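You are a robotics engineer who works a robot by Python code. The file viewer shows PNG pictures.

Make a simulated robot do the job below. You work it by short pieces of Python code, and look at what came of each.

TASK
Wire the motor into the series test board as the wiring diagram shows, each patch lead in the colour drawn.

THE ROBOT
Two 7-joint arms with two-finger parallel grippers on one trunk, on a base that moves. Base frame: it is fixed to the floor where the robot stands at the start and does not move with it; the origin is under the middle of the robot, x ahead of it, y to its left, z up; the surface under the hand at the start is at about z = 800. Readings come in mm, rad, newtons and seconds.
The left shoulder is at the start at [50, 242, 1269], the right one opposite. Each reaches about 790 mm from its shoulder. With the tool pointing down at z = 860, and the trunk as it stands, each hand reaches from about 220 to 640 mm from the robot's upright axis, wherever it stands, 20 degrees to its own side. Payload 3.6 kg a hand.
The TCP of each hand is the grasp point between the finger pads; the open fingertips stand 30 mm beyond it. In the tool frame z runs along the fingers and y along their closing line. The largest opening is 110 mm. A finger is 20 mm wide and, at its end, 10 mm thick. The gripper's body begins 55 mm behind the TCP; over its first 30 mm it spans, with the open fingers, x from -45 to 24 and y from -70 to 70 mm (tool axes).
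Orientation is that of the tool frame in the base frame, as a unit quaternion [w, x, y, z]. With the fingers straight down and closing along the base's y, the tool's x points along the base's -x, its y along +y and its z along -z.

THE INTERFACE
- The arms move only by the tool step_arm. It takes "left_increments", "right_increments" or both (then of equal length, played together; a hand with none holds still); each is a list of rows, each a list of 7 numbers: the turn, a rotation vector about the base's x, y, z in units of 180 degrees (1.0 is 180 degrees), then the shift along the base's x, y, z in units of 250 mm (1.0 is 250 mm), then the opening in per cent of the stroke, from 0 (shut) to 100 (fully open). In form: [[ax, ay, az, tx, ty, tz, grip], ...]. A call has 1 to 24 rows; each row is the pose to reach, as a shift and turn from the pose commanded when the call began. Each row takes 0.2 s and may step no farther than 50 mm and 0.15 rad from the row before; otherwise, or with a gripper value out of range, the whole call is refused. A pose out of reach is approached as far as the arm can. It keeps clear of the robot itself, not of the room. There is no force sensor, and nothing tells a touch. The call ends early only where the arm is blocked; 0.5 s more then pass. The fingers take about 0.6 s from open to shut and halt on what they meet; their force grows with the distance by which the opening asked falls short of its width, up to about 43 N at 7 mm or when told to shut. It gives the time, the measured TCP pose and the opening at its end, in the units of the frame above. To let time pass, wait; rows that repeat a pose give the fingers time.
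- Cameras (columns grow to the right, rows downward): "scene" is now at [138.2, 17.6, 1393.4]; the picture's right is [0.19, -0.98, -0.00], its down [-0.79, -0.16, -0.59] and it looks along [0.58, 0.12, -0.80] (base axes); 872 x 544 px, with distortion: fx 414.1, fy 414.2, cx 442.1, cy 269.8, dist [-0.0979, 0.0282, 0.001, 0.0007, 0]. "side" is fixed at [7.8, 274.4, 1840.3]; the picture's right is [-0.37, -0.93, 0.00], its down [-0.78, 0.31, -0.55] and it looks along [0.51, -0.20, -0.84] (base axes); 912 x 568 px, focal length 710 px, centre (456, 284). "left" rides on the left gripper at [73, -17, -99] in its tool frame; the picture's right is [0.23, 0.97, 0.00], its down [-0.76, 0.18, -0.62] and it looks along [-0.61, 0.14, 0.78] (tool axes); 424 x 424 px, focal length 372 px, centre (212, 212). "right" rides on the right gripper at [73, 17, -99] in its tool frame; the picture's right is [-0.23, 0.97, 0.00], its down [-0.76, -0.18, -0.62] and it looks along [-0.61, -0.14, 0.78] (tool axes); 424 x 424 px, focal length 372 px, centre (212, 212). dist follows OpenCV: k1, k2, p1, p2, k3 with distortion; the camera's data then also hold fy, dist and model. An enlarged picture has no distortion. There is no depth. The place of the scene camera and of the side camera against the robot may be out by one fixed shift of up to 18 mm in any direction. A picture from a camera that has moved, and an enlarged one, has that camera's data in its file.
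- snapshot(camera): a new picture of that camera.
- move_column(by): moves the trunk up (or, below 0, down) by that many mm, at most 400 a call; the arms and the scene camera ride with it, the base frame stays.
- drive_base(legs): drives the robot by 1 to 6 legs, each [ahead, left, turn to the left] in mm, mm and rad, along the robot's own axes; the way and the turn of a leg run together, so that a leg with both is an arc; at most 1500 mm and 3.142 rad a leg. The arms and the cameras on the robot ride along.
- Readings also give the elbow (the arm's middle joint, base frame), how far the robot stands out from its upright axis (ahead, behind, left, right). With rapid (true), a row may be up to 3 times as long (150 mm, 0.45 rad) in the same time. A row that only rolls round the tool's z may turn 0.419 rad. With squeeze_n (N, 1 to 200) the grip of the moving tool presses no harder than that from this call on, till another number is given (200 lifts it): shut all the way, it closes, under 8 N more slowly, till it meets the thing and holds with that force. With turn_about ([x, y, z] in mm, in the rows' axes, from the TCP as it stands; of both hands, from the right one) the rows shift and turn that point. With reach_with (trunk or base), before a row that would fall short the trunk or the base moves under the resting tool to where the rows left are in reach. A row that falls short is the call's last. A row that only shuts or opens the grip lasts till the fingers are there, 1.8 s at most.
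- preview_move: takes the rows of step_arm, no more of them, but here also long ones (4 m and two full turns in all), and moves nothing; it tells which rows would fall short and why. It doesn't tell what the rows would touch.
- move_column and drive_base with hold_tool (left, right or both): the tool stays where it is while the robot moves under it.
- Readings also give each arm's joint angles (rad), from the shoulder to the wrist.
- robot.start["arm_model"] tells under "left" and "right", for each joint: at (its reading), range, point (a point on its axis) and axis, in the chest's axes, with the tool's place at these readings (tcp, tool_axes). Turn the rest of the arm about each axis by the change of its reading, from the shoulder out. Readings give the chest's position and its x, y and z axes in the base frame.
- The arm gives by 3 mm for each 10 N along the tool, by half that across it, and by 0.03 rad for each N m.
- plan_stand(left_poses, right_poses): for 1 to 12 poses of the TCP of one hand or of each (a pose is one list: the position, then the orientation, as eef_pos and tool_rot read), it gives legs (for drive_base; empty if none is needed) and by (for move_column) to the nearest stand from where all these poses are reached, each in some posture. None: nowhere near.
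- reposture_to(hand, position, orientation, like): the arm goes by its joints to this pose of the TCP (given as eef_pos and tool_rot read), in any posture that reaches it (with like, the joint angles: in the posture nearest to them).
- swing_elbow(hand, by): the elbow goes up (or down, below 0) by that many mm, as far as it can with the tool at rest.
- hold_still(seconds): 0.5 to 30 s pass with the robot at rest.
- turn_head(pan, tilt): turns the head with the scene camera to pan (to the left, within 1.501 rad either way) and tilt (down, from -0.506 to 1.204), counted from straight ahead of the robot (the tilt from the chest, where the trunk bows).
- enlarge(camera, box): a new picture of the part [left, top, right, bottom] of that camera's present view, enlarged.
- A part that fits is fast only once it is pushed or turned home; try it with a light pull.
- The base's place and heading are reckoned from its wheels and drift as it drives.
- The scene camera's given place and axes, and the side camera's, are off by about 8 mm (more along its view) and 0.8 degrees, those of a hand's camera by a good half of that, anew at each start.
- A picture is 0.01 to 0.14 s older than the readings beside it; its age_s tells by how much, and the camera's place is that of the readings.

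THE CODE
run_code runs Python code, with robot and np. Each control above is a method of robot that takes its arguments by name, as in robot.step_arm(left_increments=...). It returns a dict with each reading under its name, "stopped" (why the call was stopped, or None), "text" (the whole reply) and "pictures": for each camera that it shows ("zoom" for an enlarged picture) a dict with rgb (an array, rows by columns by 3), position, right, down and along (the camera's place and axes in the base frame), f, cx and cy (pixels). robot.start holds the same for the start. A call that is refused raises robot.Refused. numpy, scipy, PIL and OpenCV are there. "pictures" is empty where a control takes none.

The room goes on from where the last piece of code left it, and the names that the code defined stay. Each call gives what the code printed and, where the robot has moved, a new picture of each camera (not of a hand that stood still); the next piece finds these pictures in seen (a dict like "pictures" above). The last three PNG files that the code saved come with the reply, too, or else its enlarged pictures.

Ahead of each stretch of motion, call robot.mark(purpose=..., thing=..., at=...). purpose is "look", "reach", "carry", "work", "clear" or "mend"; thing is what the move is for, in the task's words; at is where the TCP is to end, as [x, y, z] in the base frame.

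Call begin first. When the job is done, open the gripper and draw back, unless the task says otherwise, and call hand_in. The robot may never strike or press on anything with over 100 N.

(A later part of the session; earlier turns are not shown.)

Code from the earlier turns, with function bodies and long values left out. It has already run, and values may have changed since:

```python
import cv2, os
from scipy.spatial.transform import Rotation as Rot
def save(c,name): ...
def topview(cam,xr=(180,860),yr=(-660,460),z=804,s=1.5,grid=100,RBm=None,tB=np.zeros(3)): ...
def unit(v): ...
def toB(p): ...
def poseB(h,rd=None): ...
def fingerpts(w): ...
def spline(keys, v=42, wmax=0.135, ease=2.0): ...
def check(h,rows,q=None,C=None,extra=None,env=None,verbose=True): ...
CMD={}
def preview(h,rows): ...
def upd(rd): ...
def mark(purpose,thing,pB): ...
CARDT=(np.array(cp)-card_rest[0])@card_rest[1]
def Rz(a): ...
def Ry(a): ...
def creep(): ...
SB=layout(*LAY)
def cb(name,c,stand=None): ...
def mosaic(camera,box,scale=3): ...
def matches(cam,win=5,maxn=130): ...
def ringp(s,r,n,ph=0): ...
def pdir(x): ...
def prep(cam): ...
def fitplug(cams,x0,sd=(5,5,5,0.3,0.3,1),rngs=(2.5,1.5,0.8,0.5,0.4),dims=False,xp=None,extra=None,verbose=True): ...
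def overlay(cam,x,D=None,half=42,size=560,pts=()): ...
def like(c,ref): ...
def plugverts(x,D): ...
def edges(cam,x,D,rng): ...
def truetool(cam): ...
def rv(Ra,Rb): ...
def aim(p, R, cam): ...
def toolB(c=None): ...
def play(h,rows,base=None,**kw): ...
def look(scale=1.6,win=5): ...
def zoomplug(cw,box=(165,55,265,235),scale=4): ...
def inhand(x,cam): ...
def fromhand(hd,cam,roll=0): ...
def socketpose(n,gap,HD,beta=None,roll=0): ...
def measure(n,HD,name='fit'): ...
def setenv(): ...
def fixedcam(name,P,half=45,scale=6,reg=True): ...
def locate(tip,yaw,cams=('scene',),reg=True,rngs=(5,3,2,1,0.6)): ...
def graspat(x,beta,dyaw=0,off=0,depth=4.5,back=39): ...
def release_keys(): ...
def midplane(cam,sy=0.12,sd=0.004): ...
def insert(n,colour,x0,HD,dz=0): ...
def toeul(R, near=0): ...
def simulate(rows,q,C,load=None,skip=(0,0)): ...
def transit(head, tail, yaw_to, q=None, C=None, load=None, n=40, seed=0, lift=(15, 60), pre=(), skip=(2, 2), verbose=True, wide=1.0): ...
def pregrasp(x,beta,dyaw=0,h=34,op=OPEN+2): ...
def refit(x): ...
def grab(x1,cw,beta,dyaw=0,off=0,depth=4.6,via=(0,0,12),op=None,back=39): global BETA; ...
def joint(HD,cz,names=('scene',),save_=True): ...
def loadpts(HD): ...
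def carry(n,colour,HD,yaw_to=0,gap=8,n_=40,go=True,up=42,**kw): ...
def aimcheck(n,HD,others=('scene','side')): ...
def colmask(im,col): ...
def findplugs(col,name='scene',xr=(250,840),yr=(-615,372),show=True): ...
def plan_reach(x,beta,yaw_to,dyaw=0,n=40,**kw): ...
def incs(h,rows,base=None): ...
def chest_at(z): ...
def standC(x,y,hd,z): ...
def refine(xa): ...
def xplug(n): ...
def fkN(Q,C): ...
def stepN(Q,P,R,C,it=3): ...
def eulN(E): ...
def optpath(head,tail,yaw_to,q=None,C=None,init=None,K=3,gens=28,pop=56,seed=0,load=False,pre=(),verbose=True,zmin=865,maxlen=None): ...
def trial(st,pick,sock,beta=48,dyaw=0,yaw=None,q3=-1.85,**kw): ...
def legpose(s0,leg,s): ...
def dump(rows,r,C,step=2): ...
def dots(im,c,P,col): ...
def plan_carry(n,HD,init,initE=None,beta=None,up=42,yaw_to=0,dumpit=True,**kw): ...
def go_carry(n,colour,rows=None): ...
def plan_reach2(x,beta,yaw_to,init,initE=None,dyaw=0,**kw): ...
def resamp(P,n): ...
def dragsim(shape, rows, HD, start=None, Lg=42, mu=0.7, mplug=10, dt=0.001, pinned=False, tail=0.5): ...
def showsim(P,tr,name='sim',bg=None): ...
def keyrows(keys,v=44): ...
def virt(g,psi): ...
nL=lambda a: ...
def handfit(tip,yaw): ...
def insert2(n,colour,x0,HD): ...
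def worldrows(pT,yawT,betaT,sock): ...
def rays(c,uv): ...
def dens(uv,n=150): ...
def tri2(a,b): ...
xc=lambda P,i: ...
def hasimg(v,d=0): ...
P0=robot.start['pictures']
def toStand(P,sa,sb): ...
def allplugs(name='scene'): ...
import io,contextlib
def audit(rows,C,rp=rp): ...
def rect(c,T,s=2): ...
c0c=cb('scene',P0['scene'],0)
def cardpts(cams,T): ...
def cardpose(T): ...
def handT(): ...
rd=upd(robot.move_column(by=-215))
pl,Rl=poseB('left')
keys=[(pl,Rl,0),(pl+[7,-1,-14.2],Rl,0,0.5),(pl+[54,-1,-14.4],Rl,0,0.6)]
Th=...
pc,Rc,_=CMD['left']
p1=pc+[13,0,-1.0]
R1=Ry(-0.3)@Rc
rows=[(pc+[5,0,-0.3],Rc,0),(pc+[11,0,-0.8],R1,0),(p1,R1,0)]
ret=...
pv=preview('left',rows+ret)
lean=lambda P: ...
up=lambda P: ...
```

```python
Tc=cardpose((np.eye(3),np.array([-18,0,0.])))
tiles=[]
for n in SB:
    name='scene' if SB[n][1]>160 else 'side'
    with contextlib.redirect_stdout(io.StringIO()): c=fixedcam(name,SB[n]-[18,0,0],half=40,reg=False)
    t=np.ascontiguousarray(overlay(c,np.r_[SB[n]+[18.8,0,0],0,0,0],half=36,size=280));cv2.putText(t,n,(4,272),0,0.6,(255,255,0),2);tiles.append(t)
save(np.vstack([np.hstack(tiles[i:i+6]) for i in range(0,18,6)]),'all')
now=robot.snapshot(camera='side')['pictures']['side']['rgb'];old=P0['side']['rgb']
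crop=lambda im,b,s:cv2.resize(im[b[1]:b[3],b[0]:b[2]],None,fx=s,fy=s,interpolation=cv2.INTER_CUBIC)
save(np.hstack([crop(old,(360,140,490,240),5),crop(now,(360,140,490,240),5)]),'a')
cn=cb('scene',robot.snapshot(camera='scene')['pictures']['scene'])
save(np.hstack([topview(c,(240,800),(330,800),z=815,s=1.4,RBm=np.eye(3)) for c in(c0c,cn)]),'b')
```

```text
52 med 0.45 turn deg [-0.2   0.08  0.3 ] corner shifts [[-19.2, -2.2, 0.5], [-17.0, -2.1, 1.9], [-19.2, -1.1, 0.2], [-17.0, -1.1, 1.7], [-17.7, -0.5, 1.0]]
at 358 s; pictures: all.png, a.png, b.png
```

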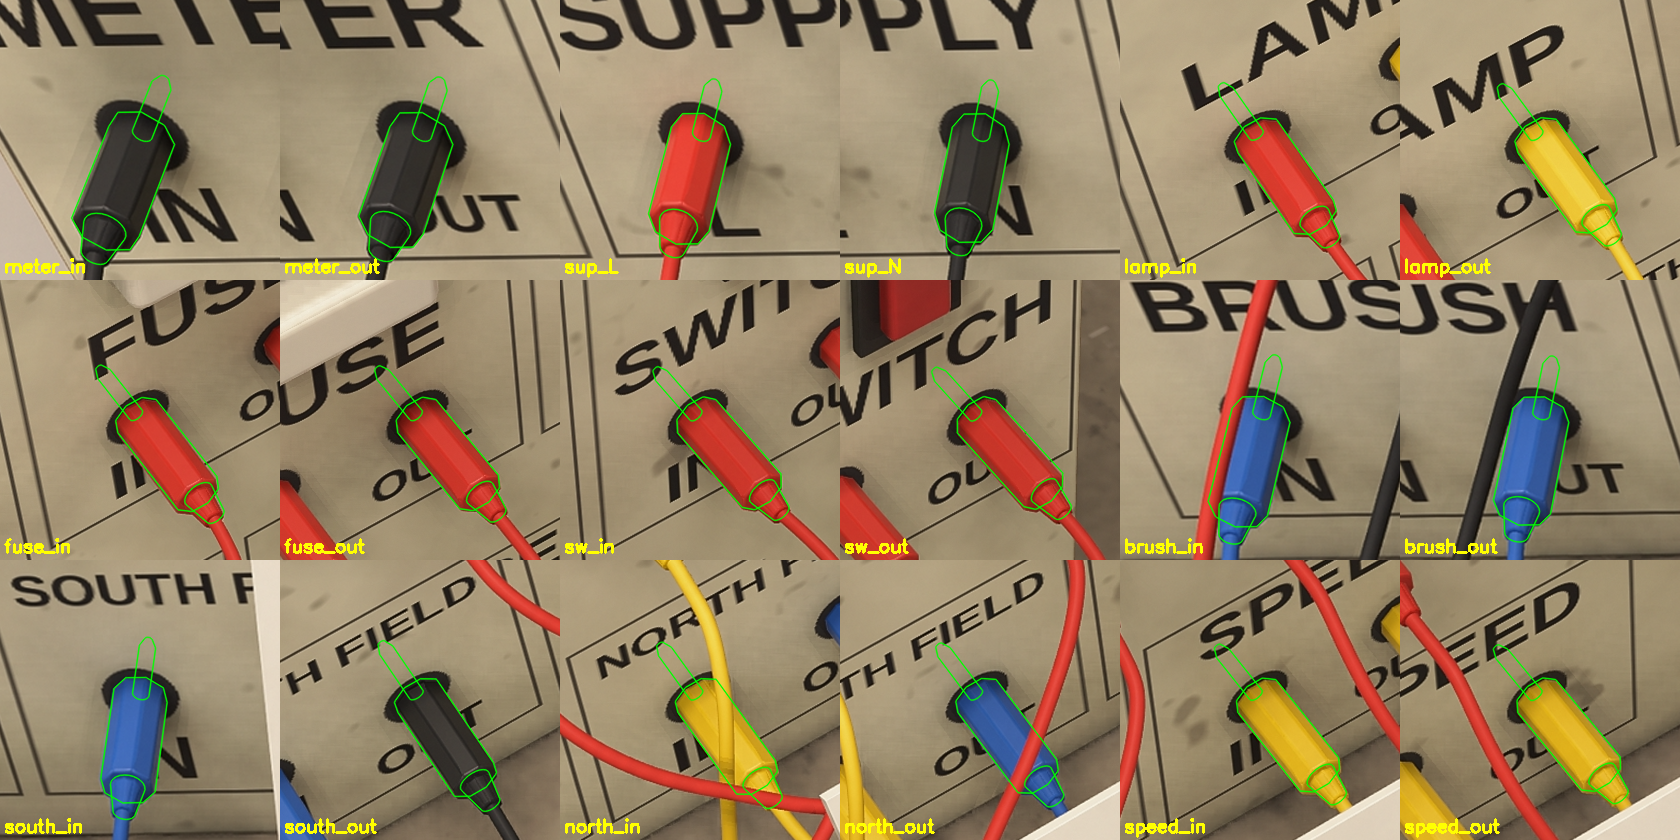

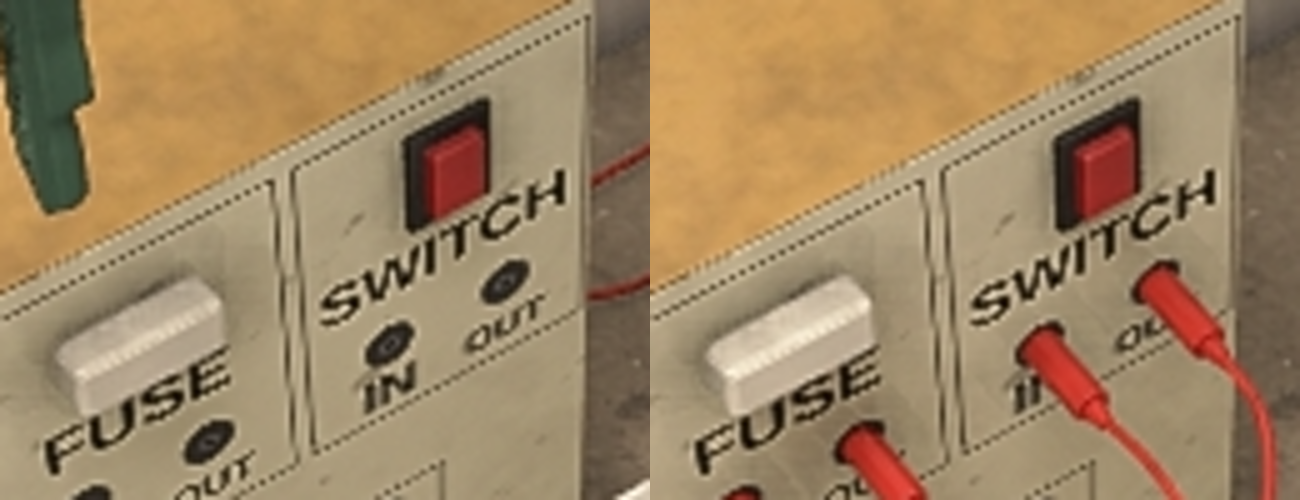

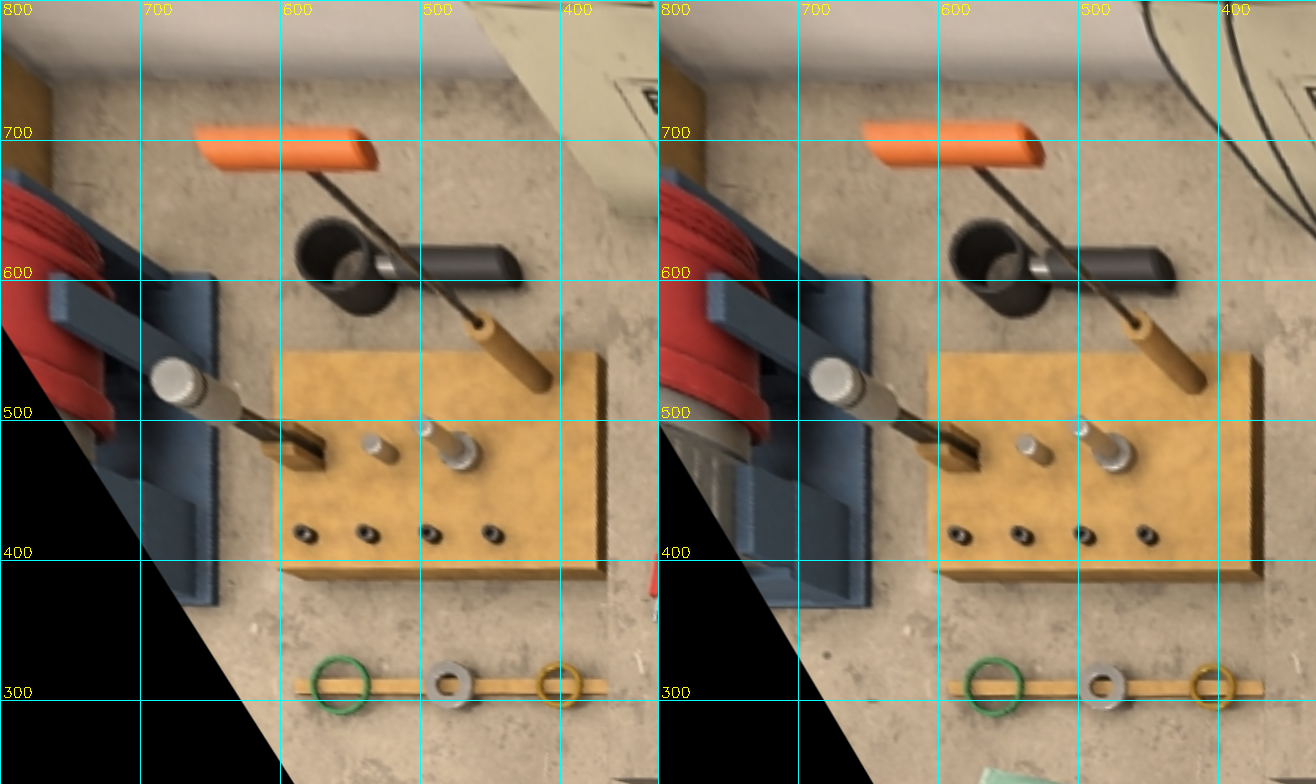

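Request:
hand_in()

```text
Handed in.
```

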